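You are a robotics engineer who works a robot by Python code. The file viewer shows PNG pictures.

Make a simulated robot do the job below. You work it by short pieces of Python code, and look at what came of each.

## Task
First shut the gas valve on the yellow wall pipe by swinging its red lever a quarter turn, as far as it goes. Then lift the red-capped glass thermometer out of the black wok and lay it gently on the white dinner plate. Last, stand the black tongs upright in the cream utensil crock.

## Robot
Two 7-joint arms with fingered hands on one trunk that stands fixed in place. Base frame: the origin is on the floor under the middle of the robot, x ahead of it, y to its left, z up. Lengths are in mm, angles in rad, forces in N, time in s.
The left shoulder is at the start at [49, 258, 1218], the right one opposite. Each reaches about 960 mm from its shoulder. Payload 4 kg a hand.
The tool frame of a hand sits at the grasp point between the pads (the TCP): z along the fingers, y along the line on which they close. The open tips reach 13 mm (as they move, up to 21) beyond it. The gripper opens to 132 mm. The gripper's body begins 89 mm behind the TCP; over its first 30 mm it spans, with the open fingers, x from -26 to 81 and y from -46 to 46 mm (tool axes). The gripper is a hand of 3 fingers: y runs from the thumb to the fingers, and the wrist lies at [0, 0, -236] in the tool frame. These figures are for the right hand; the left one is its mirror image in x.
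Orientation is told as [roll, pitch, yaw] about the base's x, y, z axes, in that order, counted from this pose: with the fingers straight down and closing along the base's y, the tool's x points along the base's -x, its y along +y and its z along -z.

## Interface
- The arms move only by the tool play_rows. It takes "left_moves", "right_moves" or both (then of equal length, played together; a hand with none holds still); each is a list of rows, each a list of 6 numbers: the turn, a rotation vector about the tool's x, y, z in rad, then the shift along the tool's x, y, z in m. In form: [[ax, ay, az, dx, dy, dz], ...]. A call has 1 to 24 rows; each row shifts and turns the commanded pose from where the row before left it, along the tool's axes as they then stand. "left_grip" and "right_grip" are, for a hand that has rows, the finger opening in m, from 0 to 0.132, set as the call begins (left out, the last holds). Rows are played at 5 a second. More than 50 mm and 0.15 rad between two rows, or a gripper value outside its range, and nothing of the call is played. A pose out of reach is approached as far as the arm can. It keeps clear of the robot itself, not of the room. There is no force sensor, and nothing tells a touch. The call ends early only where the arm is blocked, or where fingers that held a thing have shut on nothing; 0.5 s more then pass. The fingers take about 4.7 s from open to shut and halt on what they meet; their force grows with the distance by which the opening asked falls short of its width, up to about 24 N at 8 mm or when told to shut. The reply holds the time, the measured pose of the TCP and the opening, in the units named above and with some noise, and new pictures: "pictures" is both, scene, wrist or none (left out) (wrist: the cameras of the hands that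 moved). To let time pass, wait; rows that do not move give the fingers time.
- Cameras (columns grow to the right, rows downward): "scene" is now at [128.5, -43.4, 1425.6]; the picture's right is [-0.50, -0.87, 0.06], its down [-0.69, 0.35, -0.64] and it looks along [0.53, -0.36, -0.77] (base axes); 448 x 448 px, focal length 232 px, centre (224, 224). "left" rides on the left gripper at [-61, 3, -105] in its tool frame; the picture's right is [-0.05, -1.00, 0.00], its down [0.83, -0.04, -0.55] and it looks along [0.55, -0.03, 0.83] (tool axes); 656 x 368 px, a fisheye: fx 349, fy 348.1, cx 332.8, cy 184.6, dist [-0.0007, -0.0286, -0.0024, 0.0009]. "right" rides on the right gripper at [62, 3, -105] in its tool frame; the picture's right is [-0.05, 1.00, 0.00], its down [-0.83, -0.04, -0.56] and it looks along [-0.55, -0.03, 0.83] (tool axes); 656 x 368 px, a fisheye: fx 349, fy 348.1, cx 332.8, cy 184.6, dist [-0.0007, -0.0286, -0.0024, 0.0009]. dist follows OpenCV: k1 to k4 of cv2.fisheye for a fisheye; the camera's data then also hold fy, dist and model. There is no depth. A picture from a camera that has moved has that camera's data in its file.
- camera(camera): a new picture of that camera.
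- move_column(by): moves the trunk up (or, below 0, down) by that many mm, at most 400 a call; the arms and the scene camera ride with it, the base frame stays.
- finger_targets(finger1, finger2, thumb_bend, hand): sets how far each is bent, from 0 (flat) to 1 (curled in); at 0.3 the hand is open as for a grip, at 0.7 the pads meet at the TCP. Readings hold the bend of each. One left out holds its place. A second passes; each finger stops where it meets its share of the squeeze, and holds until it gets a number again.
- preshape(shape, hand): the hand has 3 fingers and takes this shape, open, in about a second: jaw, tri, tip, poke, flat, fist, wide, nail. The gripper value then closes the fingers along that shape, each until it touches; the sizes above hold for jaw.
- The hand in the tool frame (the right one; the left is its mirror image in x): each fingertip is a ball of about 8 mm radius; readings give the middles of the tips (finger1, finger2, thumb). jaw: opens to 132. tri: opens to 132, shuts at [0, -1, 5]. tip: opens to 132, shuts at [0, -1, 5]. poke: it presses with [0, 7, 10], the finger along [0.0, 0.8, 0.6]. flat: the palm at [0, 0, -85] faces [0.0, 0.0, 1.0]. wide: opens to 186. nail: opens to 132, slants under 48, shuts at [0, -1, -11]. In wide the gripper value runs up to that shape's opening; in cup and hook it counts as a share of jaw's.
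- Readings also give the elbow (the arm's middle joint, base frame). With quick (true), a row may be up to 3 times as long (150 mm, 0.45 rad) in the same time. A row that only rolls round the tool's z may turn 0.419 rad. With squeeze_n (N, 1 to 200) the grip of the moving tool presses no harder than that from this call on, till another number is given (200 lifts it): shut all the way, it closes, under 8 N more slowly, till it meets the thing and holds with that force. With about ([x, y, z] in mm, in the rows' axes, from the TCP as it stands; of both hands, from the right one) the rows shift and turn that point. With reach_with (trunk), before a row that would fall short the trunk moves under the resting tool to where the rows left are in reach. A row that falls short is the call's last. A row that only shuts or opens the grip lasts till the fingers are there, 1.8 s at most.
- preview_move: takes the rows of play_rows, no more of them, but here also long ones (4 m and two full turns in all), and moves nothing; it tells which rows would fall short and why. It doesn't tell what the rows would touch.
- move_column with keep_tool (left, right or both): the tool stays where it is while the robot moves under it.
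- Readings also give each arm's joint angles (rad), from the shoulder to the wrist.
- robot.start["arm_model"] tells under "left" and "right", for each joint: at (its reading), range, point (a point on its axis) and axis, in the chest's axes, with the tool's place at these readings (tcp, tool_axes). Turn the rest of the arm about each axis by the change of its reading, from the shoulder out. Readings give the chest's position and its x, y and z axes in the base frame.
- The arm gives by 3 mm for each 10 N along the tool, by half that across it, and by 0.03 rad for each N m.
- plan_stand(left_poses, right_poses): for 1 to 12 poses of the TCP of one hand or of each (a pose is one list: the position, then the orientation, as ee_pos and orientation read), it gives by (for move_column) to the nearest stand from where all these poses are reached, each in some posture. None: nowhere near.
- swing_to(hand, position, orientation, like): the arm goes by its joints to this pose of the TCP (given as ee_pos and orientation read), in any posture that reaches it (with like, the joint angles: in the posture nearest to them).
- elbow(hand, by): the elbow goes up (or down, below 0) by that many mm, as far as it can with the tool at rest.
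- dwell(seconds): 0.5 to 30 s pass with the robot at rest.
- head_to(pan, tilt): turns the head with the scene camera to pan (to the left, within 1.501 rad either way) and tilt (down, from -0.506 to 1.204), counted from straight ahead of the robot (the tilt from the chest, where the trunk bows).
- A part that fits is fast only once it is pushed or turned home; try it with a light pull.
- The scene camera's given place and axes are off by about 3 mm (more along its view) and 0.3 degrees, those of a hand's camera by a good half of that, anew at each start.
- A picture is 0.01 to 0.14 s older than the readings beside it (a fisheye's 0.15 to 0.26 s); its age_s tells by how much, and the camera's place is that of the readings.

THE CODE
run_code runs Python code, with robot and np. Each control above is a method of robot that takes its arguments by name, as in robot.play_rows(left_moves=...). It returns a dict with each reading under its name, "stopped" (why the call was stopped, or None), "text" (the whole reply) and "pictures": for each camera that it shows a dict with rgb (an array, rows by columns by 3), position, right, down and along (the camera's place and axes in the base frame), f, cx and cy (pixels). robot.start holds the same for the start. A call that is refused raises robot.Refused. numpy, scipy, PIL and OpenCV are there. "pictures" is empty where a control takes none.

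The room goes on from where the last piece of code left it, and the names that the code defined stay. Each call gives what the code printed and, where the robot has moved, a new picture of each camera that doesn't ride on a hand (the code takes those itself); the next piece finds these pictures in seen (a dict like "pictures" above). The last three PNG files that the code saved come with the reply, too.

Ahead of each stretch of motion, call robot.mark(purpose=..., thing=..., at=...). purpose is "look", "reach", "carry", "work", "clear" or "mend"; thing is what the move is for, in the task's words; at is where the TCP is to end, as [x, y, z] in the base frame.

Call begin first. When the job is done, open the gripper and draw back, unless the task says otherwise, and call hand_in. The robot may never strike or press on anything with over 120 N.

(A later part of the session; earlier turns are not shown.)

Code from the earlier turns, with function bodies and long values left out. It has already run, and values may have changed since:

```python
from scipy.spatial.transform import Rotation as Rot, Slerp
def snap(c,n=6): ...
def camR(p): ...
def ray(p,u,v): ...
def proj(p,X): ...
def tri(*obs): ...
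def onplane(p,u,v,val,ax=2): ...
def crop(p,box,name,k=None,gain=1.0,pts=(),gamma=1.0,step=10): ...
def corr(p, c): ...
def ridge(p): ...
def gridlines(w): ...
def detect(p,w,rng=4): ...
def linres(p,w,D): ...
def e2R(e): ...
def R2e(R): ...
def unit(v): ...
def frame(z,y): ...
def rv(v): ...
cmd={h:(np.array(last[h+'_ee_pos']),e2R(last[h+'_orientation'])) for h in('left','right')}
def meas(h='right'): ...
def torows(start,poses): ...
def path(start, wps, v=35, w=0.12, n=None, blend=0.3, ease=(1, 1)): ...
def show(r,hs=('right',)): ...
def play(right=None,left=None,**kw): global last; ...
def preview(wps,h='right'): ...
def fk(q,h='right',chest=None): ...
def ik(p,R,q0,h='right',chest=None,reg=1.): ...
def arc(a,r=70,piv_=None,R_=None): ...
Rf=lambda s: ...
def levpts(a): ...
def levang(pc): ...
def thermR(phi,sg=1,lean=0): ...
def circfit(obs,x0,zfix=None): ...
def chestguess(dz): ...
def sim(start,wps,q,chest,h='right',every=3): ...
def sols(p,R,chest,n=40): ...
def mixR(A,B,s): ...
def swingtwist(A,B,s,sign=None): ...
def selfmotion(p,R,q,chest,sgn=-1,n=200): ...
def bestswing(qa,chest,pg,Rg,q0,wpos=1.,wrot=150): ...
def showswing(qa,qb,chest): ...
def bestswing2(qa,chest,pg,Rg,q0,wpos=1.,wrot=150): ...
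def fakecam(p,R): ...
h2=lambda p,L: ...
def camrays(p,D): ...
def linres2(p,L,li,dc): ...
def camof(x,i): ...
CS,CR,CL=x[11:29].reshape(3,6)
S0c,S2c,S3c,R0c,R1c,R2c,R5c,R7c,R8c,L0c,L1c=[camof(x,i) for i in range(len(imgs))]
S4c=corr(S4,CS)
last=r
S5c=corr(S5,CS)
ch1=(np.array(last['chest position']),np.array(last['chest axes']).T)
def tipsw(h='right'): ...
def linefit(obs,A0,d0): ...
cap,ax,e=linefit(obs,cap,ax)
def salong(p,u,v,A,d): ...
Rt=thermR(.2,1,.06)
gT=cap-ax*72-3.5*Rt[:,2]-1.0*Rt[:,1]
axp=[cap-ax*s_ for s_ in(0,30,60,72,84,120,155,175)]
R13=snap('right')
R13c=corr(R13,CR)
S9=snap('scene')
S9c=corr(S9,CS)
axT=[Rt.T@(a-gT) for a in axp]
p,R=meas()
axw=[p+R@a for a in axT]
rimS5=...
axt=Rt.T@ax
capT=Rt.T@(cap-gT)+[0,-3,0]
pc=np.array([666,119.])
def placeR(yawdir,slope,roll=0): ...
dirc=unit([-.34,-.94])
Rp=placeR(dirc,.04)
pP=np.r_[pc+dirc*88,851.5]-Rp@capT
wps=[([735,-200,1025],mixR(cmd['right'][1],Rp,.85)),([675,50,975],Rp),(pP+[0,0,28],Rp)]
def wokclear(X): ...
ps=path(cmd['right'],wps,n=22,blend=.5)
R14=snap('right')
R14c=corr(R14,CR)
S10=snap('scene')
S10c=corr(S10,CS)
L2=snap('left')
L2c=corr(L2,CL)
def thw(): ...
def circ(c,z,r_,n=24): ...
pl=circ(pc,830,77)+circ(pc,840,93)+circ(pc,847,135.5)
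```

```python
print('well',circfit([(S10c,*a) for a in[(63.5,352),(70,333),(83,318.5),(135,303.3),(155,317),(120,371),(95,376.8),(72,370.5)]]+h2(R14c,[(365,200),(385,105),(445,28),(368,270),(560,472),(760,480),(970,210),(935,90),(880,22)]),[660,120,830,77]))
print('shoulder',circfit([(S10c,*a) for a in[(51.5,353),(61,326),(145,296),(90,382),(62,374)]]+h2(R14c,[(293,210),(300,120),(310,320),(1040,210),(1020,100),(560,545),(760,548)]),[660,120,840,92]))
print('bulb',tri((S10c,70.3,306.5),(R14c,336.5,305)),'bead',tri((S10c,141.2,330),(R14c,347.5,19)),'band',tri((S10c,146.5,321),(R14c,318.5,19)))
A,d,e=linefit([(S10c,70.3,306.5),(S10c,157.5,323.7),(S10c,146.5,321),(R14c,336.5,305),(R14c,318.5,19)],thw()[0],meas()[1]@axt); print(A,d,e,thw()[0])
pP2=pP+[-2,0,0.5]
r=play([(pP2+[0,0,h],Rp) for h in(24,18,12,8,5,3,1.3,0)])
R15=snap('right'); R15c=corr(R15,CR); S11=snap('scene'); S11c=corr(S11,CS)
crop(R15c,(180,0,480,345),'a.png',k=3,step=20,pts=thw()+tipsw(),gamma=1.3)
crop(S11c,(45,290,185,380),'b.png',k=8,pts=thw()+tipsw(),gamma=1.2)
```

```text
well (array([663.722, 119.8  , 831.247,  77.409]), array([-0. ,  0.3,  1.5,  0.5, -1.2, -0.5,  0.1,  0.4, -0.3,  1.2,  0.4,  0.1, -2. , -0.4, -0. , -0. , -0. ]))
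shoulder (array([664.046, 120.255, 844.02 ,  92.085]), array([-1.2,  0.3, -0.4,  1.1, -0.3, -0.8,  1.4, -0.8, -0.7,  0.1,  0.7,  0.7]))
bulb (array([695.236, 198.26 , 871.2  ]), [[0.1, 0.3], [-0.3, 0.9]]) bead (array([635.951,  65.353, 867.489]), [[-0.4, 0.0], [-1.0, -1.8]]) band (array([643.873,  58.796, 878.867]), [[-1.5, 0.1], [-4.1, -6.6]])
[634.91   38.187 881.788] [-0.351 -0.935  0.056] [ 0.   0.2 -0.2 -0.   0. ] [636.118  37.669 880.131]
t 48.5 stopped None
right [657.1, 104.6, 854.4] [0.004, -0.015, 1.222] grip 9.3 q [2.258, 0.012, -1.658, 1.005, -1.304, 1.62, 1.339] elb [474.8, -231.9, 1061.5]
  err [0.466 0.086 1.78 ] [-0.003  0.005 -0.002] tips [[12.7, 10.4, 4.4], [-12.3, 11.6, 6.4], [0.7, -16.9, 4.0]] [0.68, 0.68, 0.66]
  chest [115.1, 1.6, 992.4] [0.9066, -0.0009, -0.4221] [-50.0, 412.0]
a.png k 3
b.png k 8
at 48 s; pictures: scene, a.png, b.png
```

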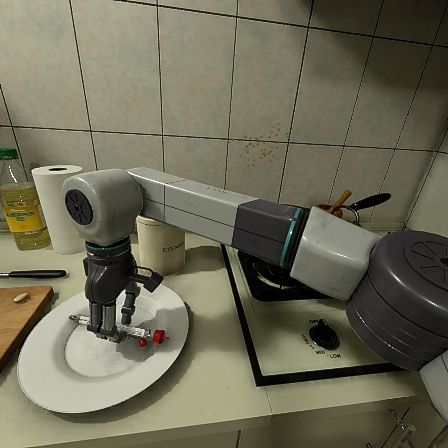

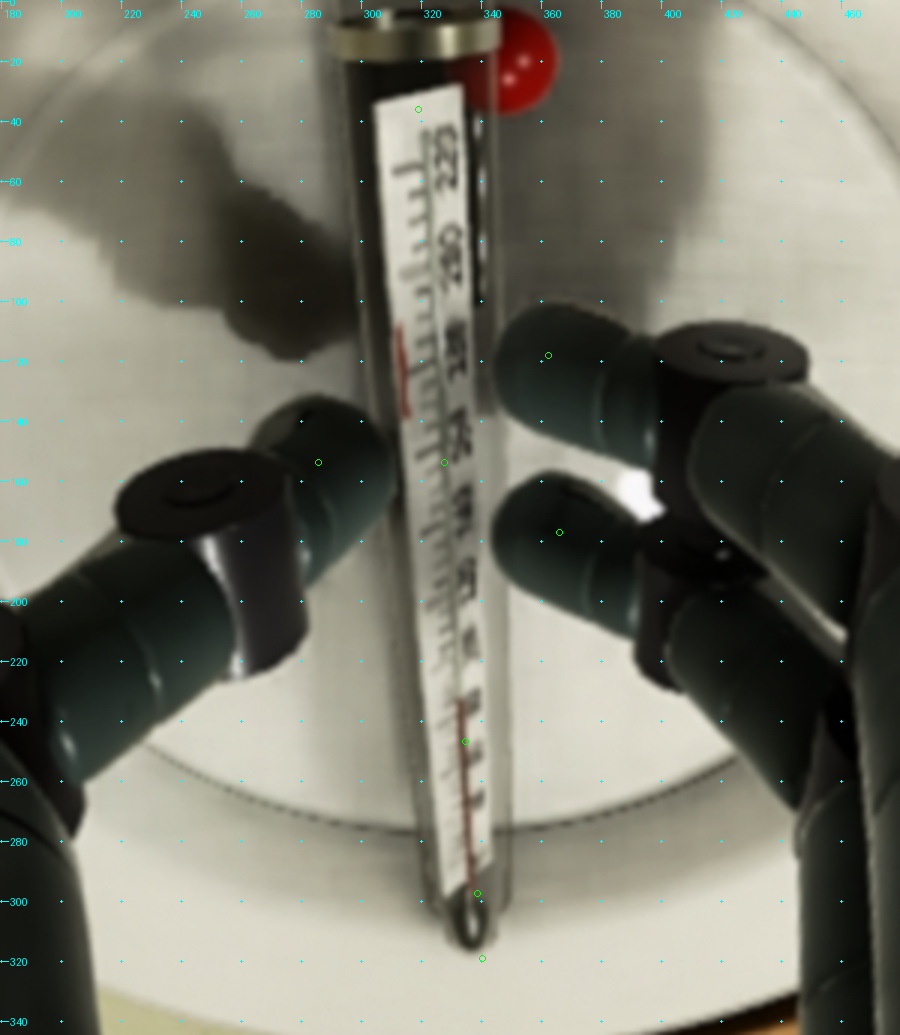

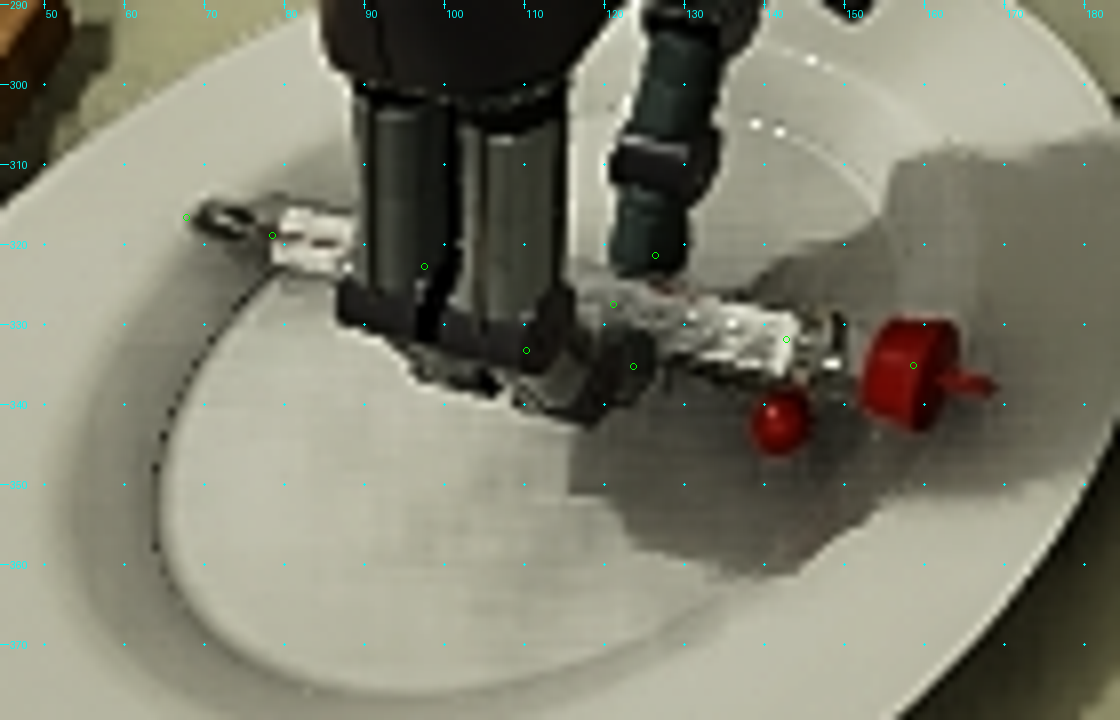

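```python
robot.mark(purpose='clear',thing='red-capped glass thermometer',at=(pP2+[-20,-20,80]).tolist())
r=play([cmd['right']],right_grip=.045)
R16=snap('right'); R16c=corr(R16,CR); S12=snap('scene'); S12c=corr(S12,CS)
crop(R16c,(180,0,480,345),'a.png',k=3,step=20,pts=thw()+tipsw(),gamma=1.3)
crop(S12c,(45,290,185,380),'b.png',k=8,pts=thw()+tipsw(),gamma=1.2)
crop(S4c,(222,5,337,110),'c.png',k=10,gamma=.5)
```

```text
t 49.8 stopped None
right [658.0, 104.8, 852.9] [0.004, -0.014, 1.222] grip 42.8 q [2.258, 0.01, -1.658, 1.005, -1.306, 1.618, 1.339] elb [475.0, -229.9, 1061.2]
  err [1.366 0.286 0.28 ] [-0.004  0.006 -0.002] tips [[12.5, 30.0, 6.3], [-12.2, 30.3, 5.6], [-0.7, -31.0, 4.9]] [0.57, 0.56, 0.57]
  chest [115.4, 1.7, 992.2] [0.9064, -0.0009, -0.4225] [-50.0, 412.0]
a.png k 3
b.png k 8
c.png k 10
at 50 s; pictures: scene, a.png, b.png, c.png
```

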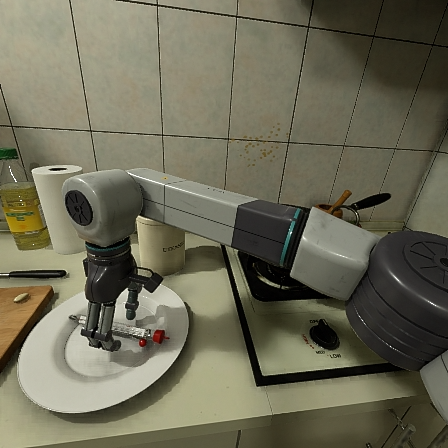

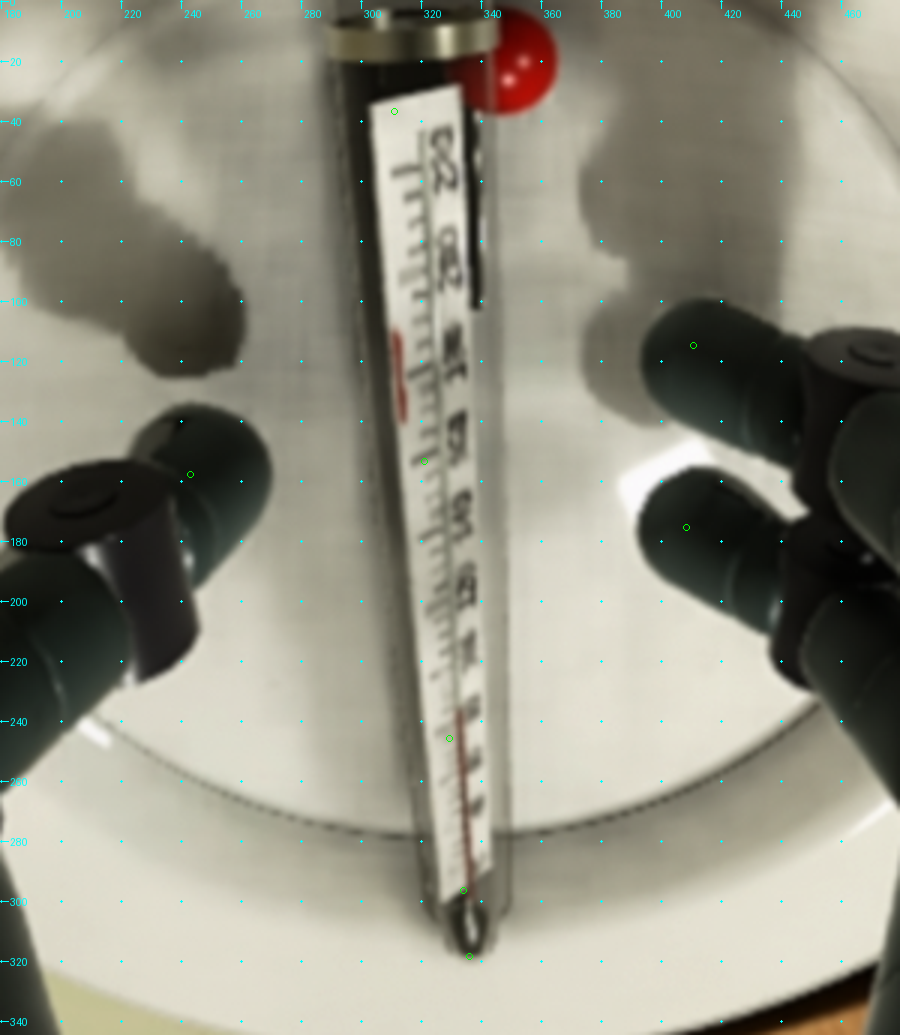

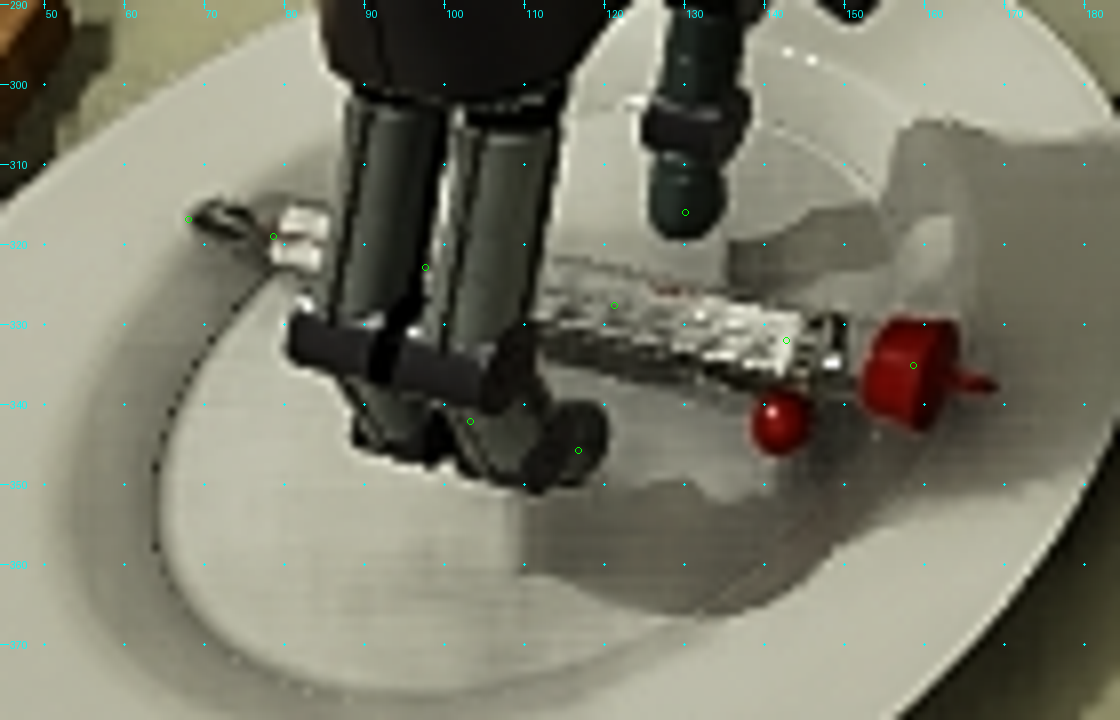

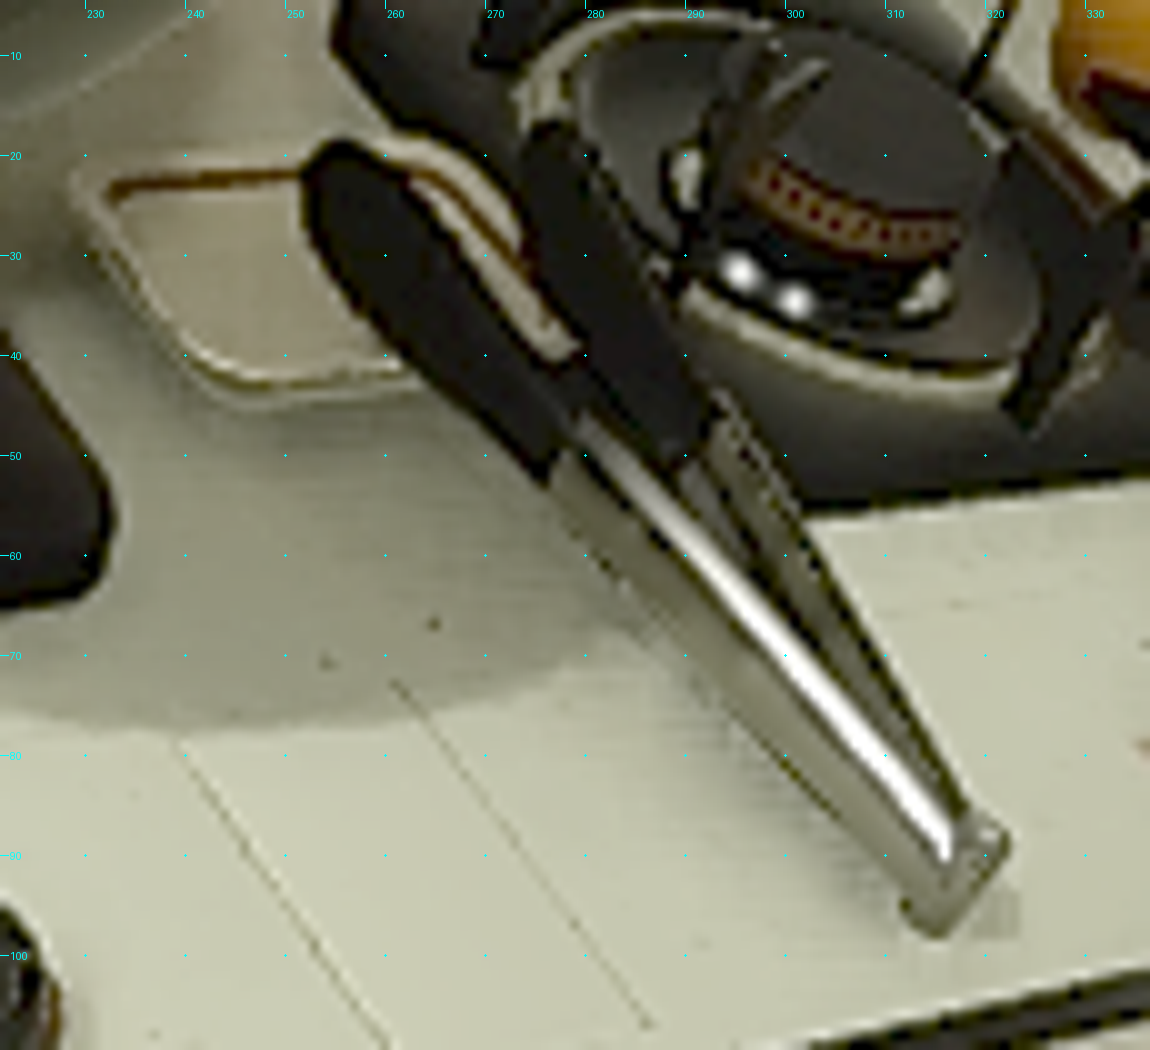

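```python
hinge,e=tri((S0c,265.5,192.3),(R0c,302.5,196.7),(L0c,630.3,26.7),(S4c,320,88.3)); print('hinge top',hinge,e)
print('hinge bottom',tri((S0c,263.7,195),(R0c,303,190),(S4c,314.5,95.5)))
tipL,e=tri((S0c,222.5,159),(R0c,340,290.5),(S4c,253,20),(S5c,353.3,263)); print('tipL',tipL,e)
tipR,e=tri((R0c,306.5,291),(S4c,275.5,17.5)); print('tipR',tipR,e)
print('black start L',tri((R0c,328.5,255),(S4c,278,49.5),(S0c,238,172.5)))
print('black start R',tri((R0c,304,255.5),(S4c,292,48)))
print('hob line',tri((R0c,359.3,180.5),(S4c,286.7,107.3),(S5c,1237/3-.5,1058/3-.5),(L0c,589.7,15)))
crop(S5c,(120,190,200,285),'a.png',k=11,gamma=1.2)
crop(R8c,(255,260,385,360),'b.png',k=8,gamma=1.2)
```

```text
hinge top [ 593.132 -534.797  842.792] [[-0.0, -0.4], [0.1, -0.7], [-0.5, -0.4], [0.4, -0.0]]
hinge bottom (array([ 597.127, -535.755,  821.321]), [[0.2, 0.3], [0.1, 0.7], [-0.1, -0.1]])
tipL [ 830.486 -483.208  853.022] [[-0.4, -0.2], [-0.3, -0.6], [-0.4, -0.2], [0.8, 0.1]]
tipR [ 828.734 -551.964  856.042] [[0.1, 0.4], [0.1, 0.5]]
black start L (array([ 731.376, -500.406,  845.604]), [[-0.1, -0.2], [-0.1, -0.6], [0.1, 0.2]])
black start R (array([ 733.218, -547.47 ,  843.353]), [[-0.0, -0.1], [-0.0, -0.1]])
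hob line (array([ 580.423, -438.634,  822.4  ]), [[0.0, -0.2], [0.4, -0.5], [0.9, 0.1], [-1.0, -0.9]])
a.png k 11
b.png k 8
at 50 s; pictures: a.png, b.png
```

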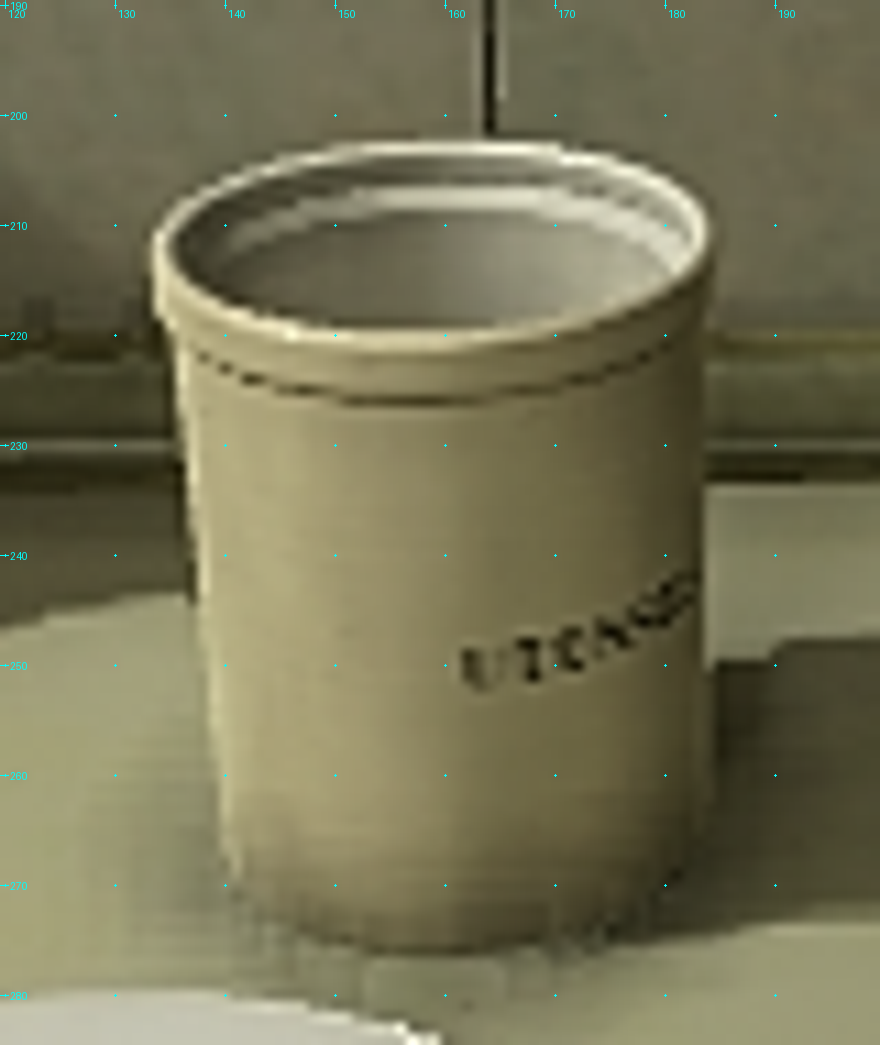

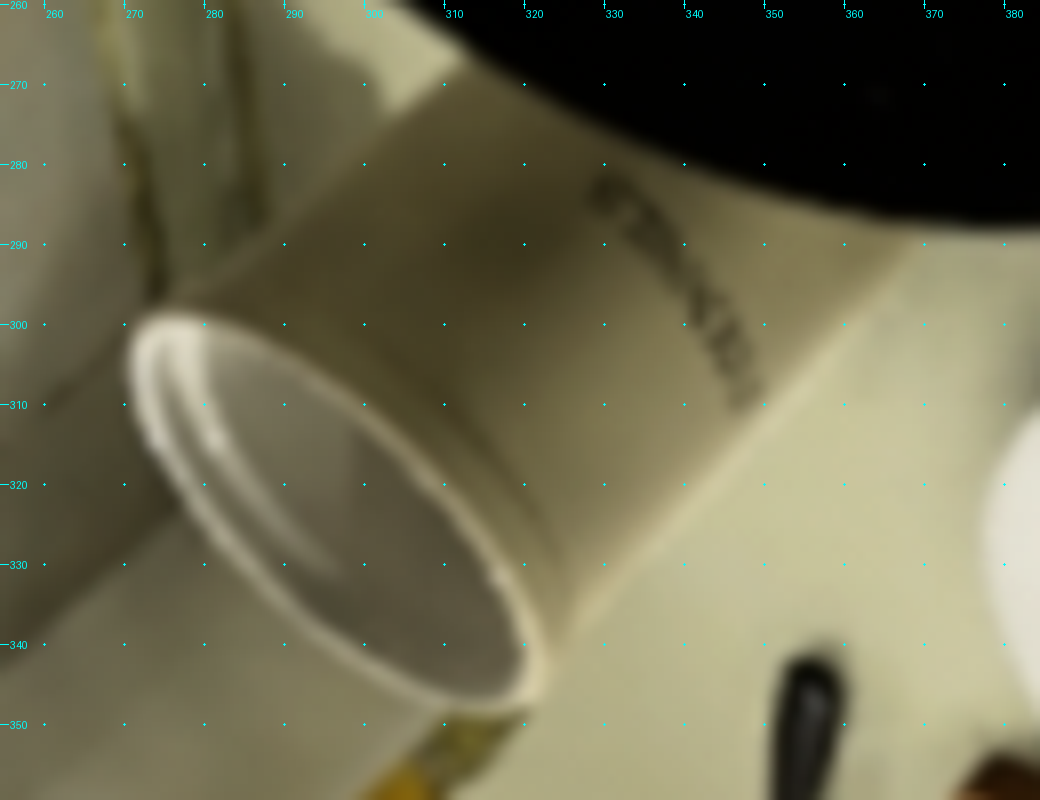

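```python
crk=[(S0c,*a) for a in[(38.7,159),(43,165.5),(55,167),(70,163.5),(79.3,157),(82.5,151),(78,146),(66,144.4),(50,148.5)]]+[(R8c,*a) for a in[(272,305),(277,300),(290,305),(305,317.5),(318,334),(321,343),(314,348),(300,342),(284,328),(274,314)]]+[(S5c,*a) for a in[(134.3,212),(140,206.5),(150,203.7),(160,203),(172,204),(180,207),(183,211),(178,216.3),(168,219.5),(157,220.4),(146,219.5),(138,216.5)]]
print('crock',circfit(crk,[910,57,975,63]))
for z in(818,822): print(onplane(S5c,158,276.3,z))
hc=np.array([595,-535.2,832.5]); tc=(tipL+tipR)/2; ta=unit(tc-hc); print(ta,np.linalg.norm(tc-hc))
ty=unit(np.cross([0,0,1],ta)); tn=np.cross(ty,ta); print(tn)
beta=.15; Rg=frame(np.cos(beta)*tn+np.sin(beta)*ta,ty); gG=hc+ta*48-4.5*Rg[:,2]; print(gG,Rg,R2e(Rg))
p_,R_=cmd['right']
wpsT=[(p_+[-3,-3,55],R_),([610,-80,950],mixR(R_,Rg,.35)),([600,-400,945],mixR(R_,Rg,.9)),(gG-55*Rg[:,2],Rg)]
psT=path(cmd['right'],wpsT,n=24,blend=.5); preview(psT)
q=sim(cmd['right'],wpsT+[(gG,Rg)],np.array(last['right_joint angles']),ch1)
tat=Rg.T@ta
def crockR(az,lean):
    f=np.array([np.cos(az),np.sin(az),0]); a=np.sin(lean)*f+np.cos(lean)*np.array([0,0,-1.]); y=np.cross(f,[0,0,1])
    yt=unit(np.array([0,1.,0])-tat*tat[1])
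    return np.c_[a,y,np.cross(a,y)]@np.c_[tat,yt,np.cross(tat,yt)].T
Rc=crockR(.6,0); print(Rc, Rot.from_matrix(Rc@Rg.T).as_rotvec())
for s in np.linspace(0,1,6): R=mixR(Rg,Rc,s); print(s,R@tat,R[:,2])
```

```text
crock (array([897.973,  54.26 , 981.747,  58.596]), array([-0.8,  1.6,  0.8, -0. , -1.1,  2.4,  2.6,  0.1, -3.4,  0.7,  0.7, -0.9, -2.5, -0.5,  0.6, -0.2, -1.3, -1.1,  1.5,  0.7,  1.2,  1. , -0.5, -0.4, -1. ,
       -0.4, -0.4,  0.4,  0.2,  0.4, -0.7]))
[848.154  61.031 818.   ]
[842.889  60.248 822.   ]
[0.993 0.075 0.093] 236.29938791599878
[ 0.093  0.007 -0.996]
[ 641.575 -531.703  841.343] [[-0.968 -0.075  0.24 ]
 [-0.073  0.997  0.018]
 [-0.241 -0.    -0.971]] [-0.    -0.243  0.075]
every row is in reach
right fingertips at the last pose, as now bent (base frame): [[616.0, -503.0, 886.0], [639.0, -501.0, 892.0], [632.0, -564.0, 890.0]]
   [655. 103. 887.] [ 2.29  0.01 -1.64  0.98 -1.29  1.66  1.32] 0.0 [ 475. -227. 1074.] [ 653.   98. 1124.]
   [634.  22. 926.] [ 2.36  0.28 -1.61  1.28 -1.27  1.68  1.54] 0.0 [ 464. -318. 1095.] [ 625.   13. 1162.]
   [613. -78. 946.] [ 2.41  0.58 -1.59  1.54 -1.27  1.69  1.73] 0.0 [ 426. -414. 1098.] [ 593.  -90. 1182.]
   [ 607. -182.  948.] [ 2.44  0.86 -1.6   1.69 -1.31  1.7   1.81] 0.0 [ 373. -492. 1082.] [ 576. -194. 1182.]
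   [ 604. -286.  947.] [ 2.46  1.11 -1.61  1.75 -1.37  1.73  1.82] 0.0 [ 311. -546. 1057.] [ 562. -297. 1179.]
   [ 602. -390.  943.] [ 2.48  1.31 -1.62  1.72 -1.44  1.75  1.78] 0.0 [ 255. -576. 1032.] [ 551. -398. 1174.]
   [ 619. -487.  912.] [ 2.44  1.42 -1.65  1.58 -1.51  1.69  1.63] 0.0 [ 226. -587. 1012.] [ 564. -493. 1142.]
   [ 642. -532.  841.] [ 2.34  1.44 -1.72  1.49 -1.53  1.52  1.55] 0.0 [ 222. -589. 1000.] [ 585. -536. 1071.]
[[ 0.123  0.565  0.816]
 [ 0.084 -0.825  0.558]
 [ 0.989 -0.    -0.149]] [ 1.977  0.694 -1.843]
0.0 [0.993 0.075 0.093] [ 0.24   0.018 -0.971]
0.2 [ 0.952 -0.294 -0.09 ] [ 0.17   0.326 -0.93 ]
0.4 [ 0.764 -0.524 -0.378] [ 0.224  0.597 -0.771]
0.6000000000000001 [ 0.486 -0.544 -0.684] [ 0.385  0.748 -0.541]
0.8 [ 0.203 -0.35  -0.914] [ 0.604  0.734 -0.311]
1.0 [ 0.  0. -1.] [ 0.816  0.558 -0.149]
at 50 s; pictures: scene
```

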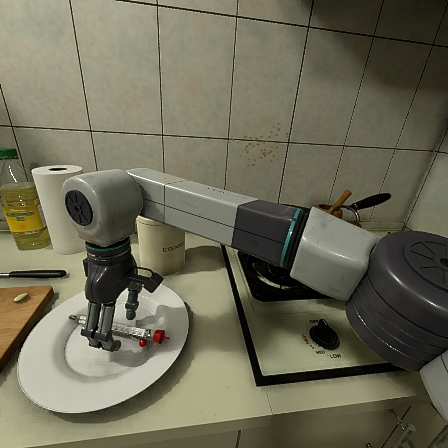

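```python
cc=np.array([898.5,54.3]); tipT=Rg.T@(tc+ta*3-gG); print(tipT)
pC=np.r_[cc,1015]-Rc@tipT; print(pC)
Rl=crockR(.6,.2); f_=np.array([np.cos(.6),np.sin(.6)]); pL=np.r_[cc-8*f_,830]-Rl@tipT; print(pL)
wpsC=[(gG+[-3,-5,60],Rg),([640,-520,1060],mixR(Rg,Rc,.2)),([700,-330,1185],mixR(Rg,Rc,.55)),([800,-110,1215],mixR(Rg,Rc,.85)),(pC,Rc)]
allw=wpsT+[(gG,Rg)]+wpsC+[(pC-[0,0,80],Rc),(pL,Rl)]
preview(allw)
q2=sim((gG,Rg),wpsC+[(pC-[0,0,80],Rc),(pL,Rl)],q,ch1)
```

```text
[-189.151    0.      33.087]
[ 894.828   51.788 1206.972]
[ 856.821   25.786 1017.261]
right hand would fall short: row 9, 10, 11, 12 (row 9: joint 1, 7 at its end (1 is at the shoulder); short by 182.0 mm and 0.628 rad; another posture of the arm reaches the last pose; with reach_with the robot looks for a place from which the rows are in reach)
right fingertips at the last pose, as now bent (base frame): [[879.0, 4.0, 1029.0], [880.0, 5.0, 1005.0], [844.0, 55.0, 1017.0]]
   [ 640. -535.  876.] [ 2.39  1.42 -1.69  1.46 -1.53  1.59  1.54] 0.0 [ 226. -587. 1006.] [ 583. -539. 1105.]
   [ 639. -529.  977.] [ 2.49  1.29 -1.62  1.21 -1.4   1.83  1.68] 0.0 [ 261. -573. 1037.] [ 594. -567. 1206.]
   [ 645. -505. 1066.] [ 2.56  1.12 -1.58  0.93 -1.24  1.98  1.94] 0.0 [ 299. -548. 1071.] [ 605. -590. 1282.]
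   [ 666. -439. 1114.] [ 2.53  1.03 -1.53  0.88 -1.04  1.93  2.35] 0.0 [ 322. -532. 1081.] [ 619. -566. 1307.]
   [ 688. -369. 1159.] [ 2.5   1.   -1.48  0.94 -0.88  1.75  2.78] 0.0 [ 333. -524. 1083.] [ 623. -529. 1321.]
   [ 719. -289. 1190.] [ 2.94  0.94 -2.26  1.16 -0.32  1.3   2.97] 2.9 [ 296. -516. 1144.] [ 629. -468. 1315.]
   [ 761. -197. 1203.] [ 2.94  0.81 -2.44  1.3   0.1   0.88  2.97] 44.3 [ 317. -487. 1166.] [ 671. -394. 1268.]
   [ 805. -104. 1213.] [ 2.94  0.69 -2.42  1.56  0.49  0.31  2.97] 41.9 [ 331. -457. 1186.] [ 664. -275. 1232.]
   [ 856.  -15. 1210.] [ 2.94  0.41 -2.4   1.5   0.9   0.05  2.97] 7.1 [ 358. -373. 1222.] [ 677. -163. 1247.]
   [ 895.   52. 1181.] [ 2.67  0.31 -2.11  1.36  0.88 -0.23  2.97] 0.0 [ 419. -335. 1172.] [ 702.  -80. 1216.]
   [ 879.   41. 1081.] [ 2.15  0.5  -1.63  1.54  0.31 -0.45  2.97] 0.0 [ 459. -391. 1023.] [ 684.  -92. 1096.]
   [ 857.   26. 1017.] [ 1.73  0.54 -1.32  1.63 -0.1  -0.45  2.97] 0.0 [ 448. -403.  904.] [ 662. -108. 1005.]
at 50 s; pictures: scene
```

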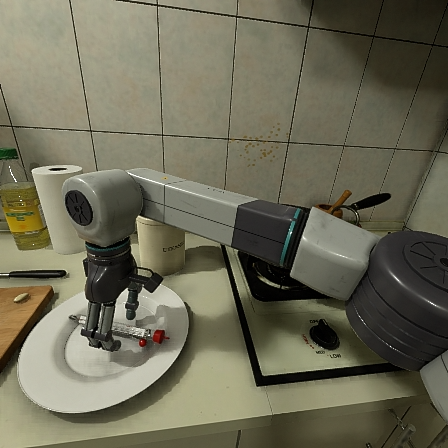

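```python
az=.7; f_=np.array([np.cos(az),np.sin(az)])
Rc=crockR(az,0); Rl=crockR(az,.2); pC=np.r_[cc,1015]-Rc@tipT; pL=np.r_[cc-8*f_,830]-Rl@tipT
st=lambda s: swingtwist(Rg,Rc,s,-1)
wpsC=[(gG+[-6,-8,60],Rg),([630,-530,1030],st(.1)),([665,-400,1110],st(.35)),([730,-240,1165],st(.6)),([815,-80,1205],st(.83)),(pC,Rc)]
allw=wpsT+[(gG,Rg)]+wpsC+[(pC-[0,0,80],Rc),(pL,Rl)]
preview(allw)
q2=sim((gG,Rg),wpsC+[(pC-[0,0,80],Rc),(pL,Rl)],q,ch1)
tpts=[Rg.T@(hc+(t-hc)*s-gG) for t in(tipL,tipR) for s in np.linspace(0,1.01,12)]
for p,R in path((gG,Rg),wpsC,blend=.5): print((p+R@tipT).round(),round(min(wokclear(p+R@t) for t in tpts)))
```

```text
every row is in reach
right fingertips at the last pose, as now bent (base frame): [[884.0, 2.0, 1029.0], [885.0, 3.0, 1005.0], [844.0, 50.0, 1017.0]]
   [ 638. -536.  876.] [ 2.39  1.43 -1.69  1.46 -1.53  1.59  1.54] 0.0 [ 224. -588. 1006.] [ 581. -541. 1105.]
   [ 632. -534.  980.] [ 2.52  1.37 -1.6   1.37 -1.5   1.76  1.29] 0.0 [ 235. -583. 1027.] [ 562. -549. 1205.]
   [ 637. -505. 1046.] [ 2.58  1.31 -1.54  1.34 -1.45  1.78  1.02] 0.0 [ 247. -576. 1044.] [ 547. -533. 1262.]
   [ 650. -456. 1076.] [ 2.58  1.28 -1.5   1.39 -1.38  1.7   0.78] 0.0 [ 255. -573. 1050.] [ 541. -500. 1280.]
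   [ 665. -406. 1104.] [ 2.56  1.23 -1.46  1.41 -1.32  1.62  0.52] 0.0 [ 269. -566. 1058.] [ 541. -469. 1296.]
   [ 686. -349. 1127.] [ 2.54  1.16 -1.43  1.44 -1.3   1.49  0.28] 0.0 [ 287. -556. 1066.] [ 547. -427. 1302.]
   [ 710. -289. 1148.] [ 2.51  1.08 -1.4   1.45 -1.3   1.36  0.02] 0.0 [ 310. -542. 1074.] [ 558. -382. 1304.]
   [ 737. -228. 1167.] [ 2.47  0.98 -1.37  1.43 -1.31  1.22 -0.26] 0.0 [ 338. -521. 1081.] [ 577. -336. 1303.]
   [ 771. -163. 1184.] [ 2.44  0.85 -1.36  1.38 -1.38  1.07 -0.53] 0.0 [ 370. -492. 1089.] [ 600. -282. 1297.]
   [ 806.  -98. 1200.] [ 2.4   0.71 -1.34  1.29 -1.42  0.93 -0.85] 0.0 [ 403. -453. 1092.] [ 631. -230. 1288.]
   [ 847.  -28. 1206.] [ 2.35  0.53 -1.34  1.15 -1.47  0.77 -1.17] 0.0 [ 436. -402. 1091.] [ 667. -169. 1269.]
   [ 890.   43. 1205.] [ 2.29  0.33 -1.31  0.94 -1.48  0.61 -1.6 ] 0.0 [ 465. -336. 1079.] [ 711. -106. 1243.]
   [ 891.   48. 1114.] [ 2.17  0.42 -1.38  1.13 -1.61  0.42 -1.51] 0.0 [ 467. -366. 1037.] [ 711. -104. 1143.]
   [ 860.   22. 1017.] [ 1.81  0.57 -1.15  1.45 -2.23  0.26 -1.13] 0.0 [ 447. -416.  934.] [ 679. -130. 1005.]
[ 831. -519.  869.] 100
[ 828. -522.  896.] 76
[ 825. -514.  933.] 42
[ 820. -494.  973.] 17
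[ 813. -472. 1012.] 48
[ 805. -448. 1045.] 75
[ 796. -419. 1071.] 96
[ 787. -388. 1089.] 109
[ 776. -356. 1103.] 117
[ 763. -325. 1116.] 125
[ 750. -296. 1127.] 132
[ 735. -269. 1136.] 138
[ 721. -243. 1144.] 142
[ 706. -219. 1149.] 146
[ 693. -196. 1152.] 150
[ 680. -175. 1153.] 154
[ 668. -156. 1152.] 159
[ 658. -138. 1149.] 167
[ 649. -122. 1145.] 168
[ 643. -107. 1138.] 169
[ 639.  -93. 1131.] 168
[ 638.  -81. 1122.] 166
[ 641.  -70. 1112.] 163
[ 646.  -59. 1102.] 159
[ 654.  -49. 1091.] 153
[ 666.  -40. 1080.] 147
[ 680.  -31. 1070.] 139
[ 697.  -22. 1060.] 131
[ 718.  -13. 1051.] 123
[ 741.   -3. 1042.] 117
[ 767.    7. 1033.] 114
[ 796.   17. 1026.] 116
[ 827.   28. 1020.] 123
[ 859.   40. 1016.] 135
[ 885.   49. 1015.] 148
[ 898.   54. 1015.] 156
at 50 s; pictures: scene
```

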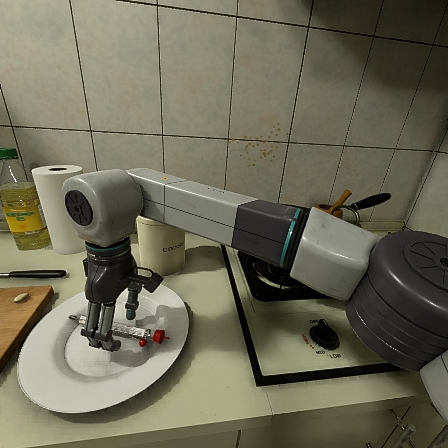

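```python
robot.mark(purpose='reach',thing='black tongs',at=gG.tolist())
wpsT[-1]=(gG-45*Rg[:,2],Rg)
psT=path(cmd['right'],wpsT,n=24,blend=.5)
print([p.round() for p,R in psT[:5]])
r=play(psT,right_grip=.05)
R17=snap('right'); R17c=corr(R17,CR); S13=snap('scene'); S13c=corr(S13,CS)
tg=[hc+(t-hc)*s for t in(tipL,tipR) for s in np.linspace(0,1.0,6)]+[hinge]
crop(R17c,(180,0,480,345),'a.png',k=3,step=20,pts=tg+tipsw(),gamma=.8)
crop(S13c,(0,0,448,448),'b.png',k=2,step=40,gamma=.9)
```

```text
[array([656., 104., 865.]), array([654., 101., 890.]), array([650.,  86., 910.]), array([643.,  57., 918.]), array([636.,  27., 925.])]
t 55.2 stopped None
right [630.6, -533.4, 885.7] [0.0, -0.241, 0.078] grip 47.6 q [2.353, 1.443, -1.609, 1.494, -1.543, 1.639, 1.546] elb [216.0, -592.8, 1003.1]
  err [-0.162 -0.885  0.683] [-0.     0.002  0.003] tips [[11.8, 32.9, 5.4], [-12.1, 31.1, 5.8], [-0.1, -33.8, 4.6]] [0.55, 0.55, 0.56]
  chest [114.8, -0.9, 992.2] [0.907, 0.0001, -0.421] [-50.0, 412.0]
a.png k 3
b.png k 2
at 55 s; pictures: scene, a.png, b.png
```

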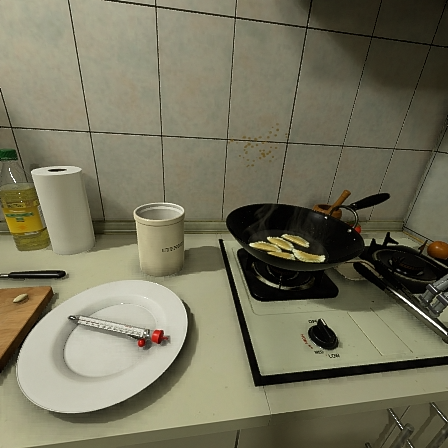

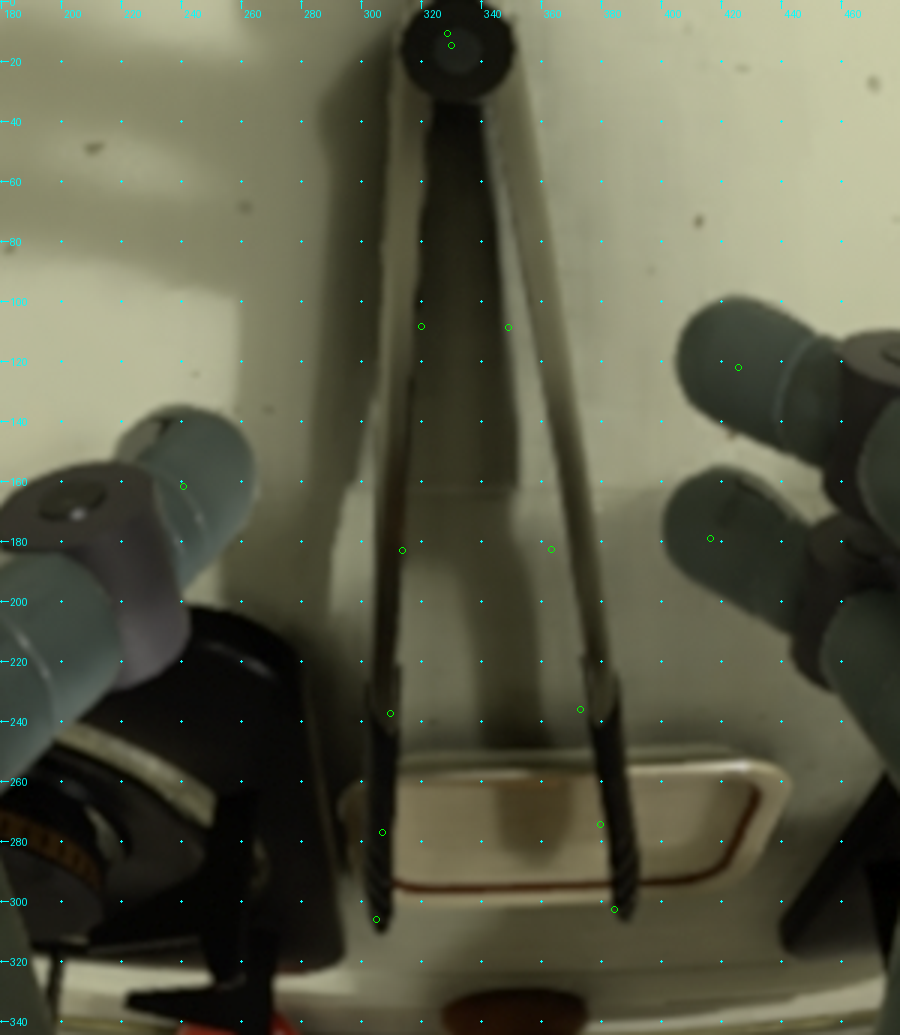

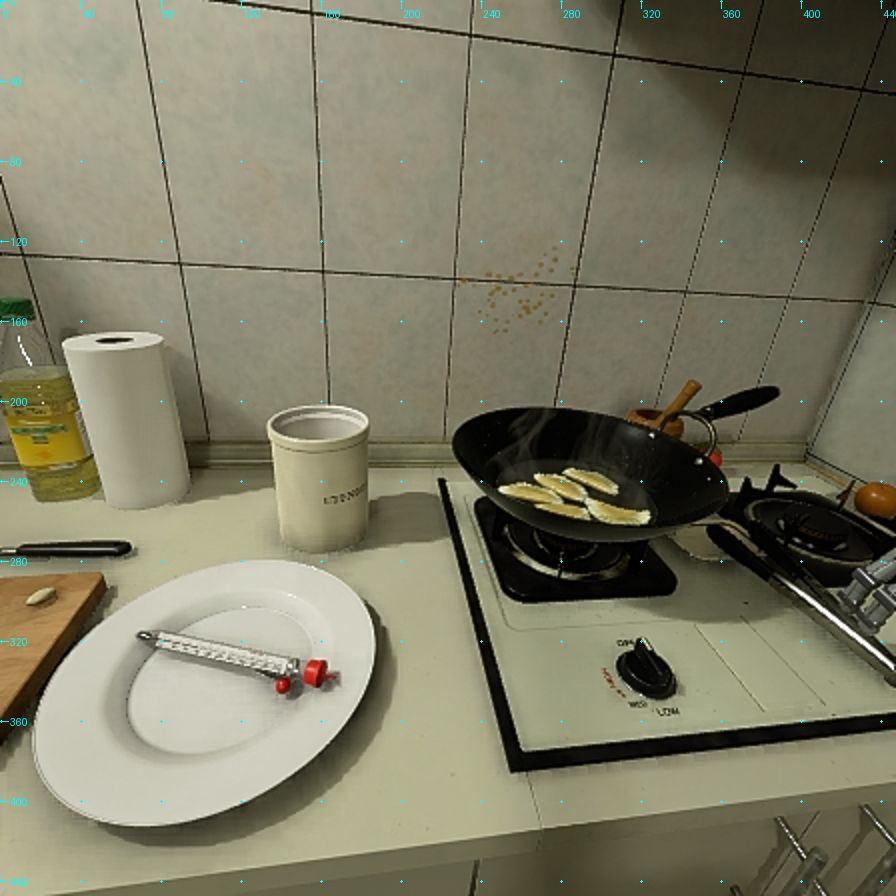

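```python
gG=gG+np.array([0.5,2.0,-.5])
robot.mark(purpose='reach',thing='black tongs',at=gG.tolist())
r=play(path(cmd['right'],[(gG,Rg)],v=13))
R18=snap('right',3); R18c=corr(R18,CR)
r=play([cmd['right']],right_grip=0,squeeze_n=20)
R19=snap('right'); R19c=corr(R19,CR); S14=snap('scene'); S14c=corr(S14,CS)
crop(R18c,(180,0,480,368),'a.png',k=3,step=20,pts=tg,gamma=.7)
crop(R19c,(180,0,480,368),'b.png',k=3,step=20,pts=tg+tipsw(),gamma=.7)
crop(S14c,(330,245,448,360),'c.png',k=8,pts=tg+tipsw(),gamma=.6)
```

```text
t 57.5 stopped None
right [641.4, -529.6, 841.4] [0.001, -0.24, 0.071] grip 47.6 q [2.272, 1.442, -1.63, 1.504, -1.546, 1.536, 1.566] elb [219.3, -594.4, 995.1]
  err [-0.675  0.103  0.557] [ 0.001  0.003 -0.004] tips [[11.8, 32.9, 5.4], [-12.1, 31.1, 5.8], [-0.1, -33.8, 4.6]] [0.55, 0.55, 0.56]
  chest [114.8, -0.9, 992.2] [0.907, 0.0001, -0.421] [-50.0, 412.0]
t 59.4 stopped None
right [642.0, -529.3, 840.7] [0.001, -0.24, 0.071] grip 17.7 q [2.272, 1.442, -1.63, 1.506, -1.546, 1.536, 1.567] elb [219.3, -594.4, 995.1]
  err [-0.075  0.403 -0.143] [ 0.001  0.003 -0.004] tips [[12.1, 13.7, 4.0], [-12.1, 14.3, 3.9], [0.4, -13.6, 2.3]] [0.67, 0.67, 0.65]
  chest [114.9, -1.0, 992.2] [0.907, 0.0002, -0.4211] [-50.0, 412.0]
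a.png k 3
b.png k 3
c.png k 8
at 59 s; pictures: scene, a.png, b.png, c.png
```

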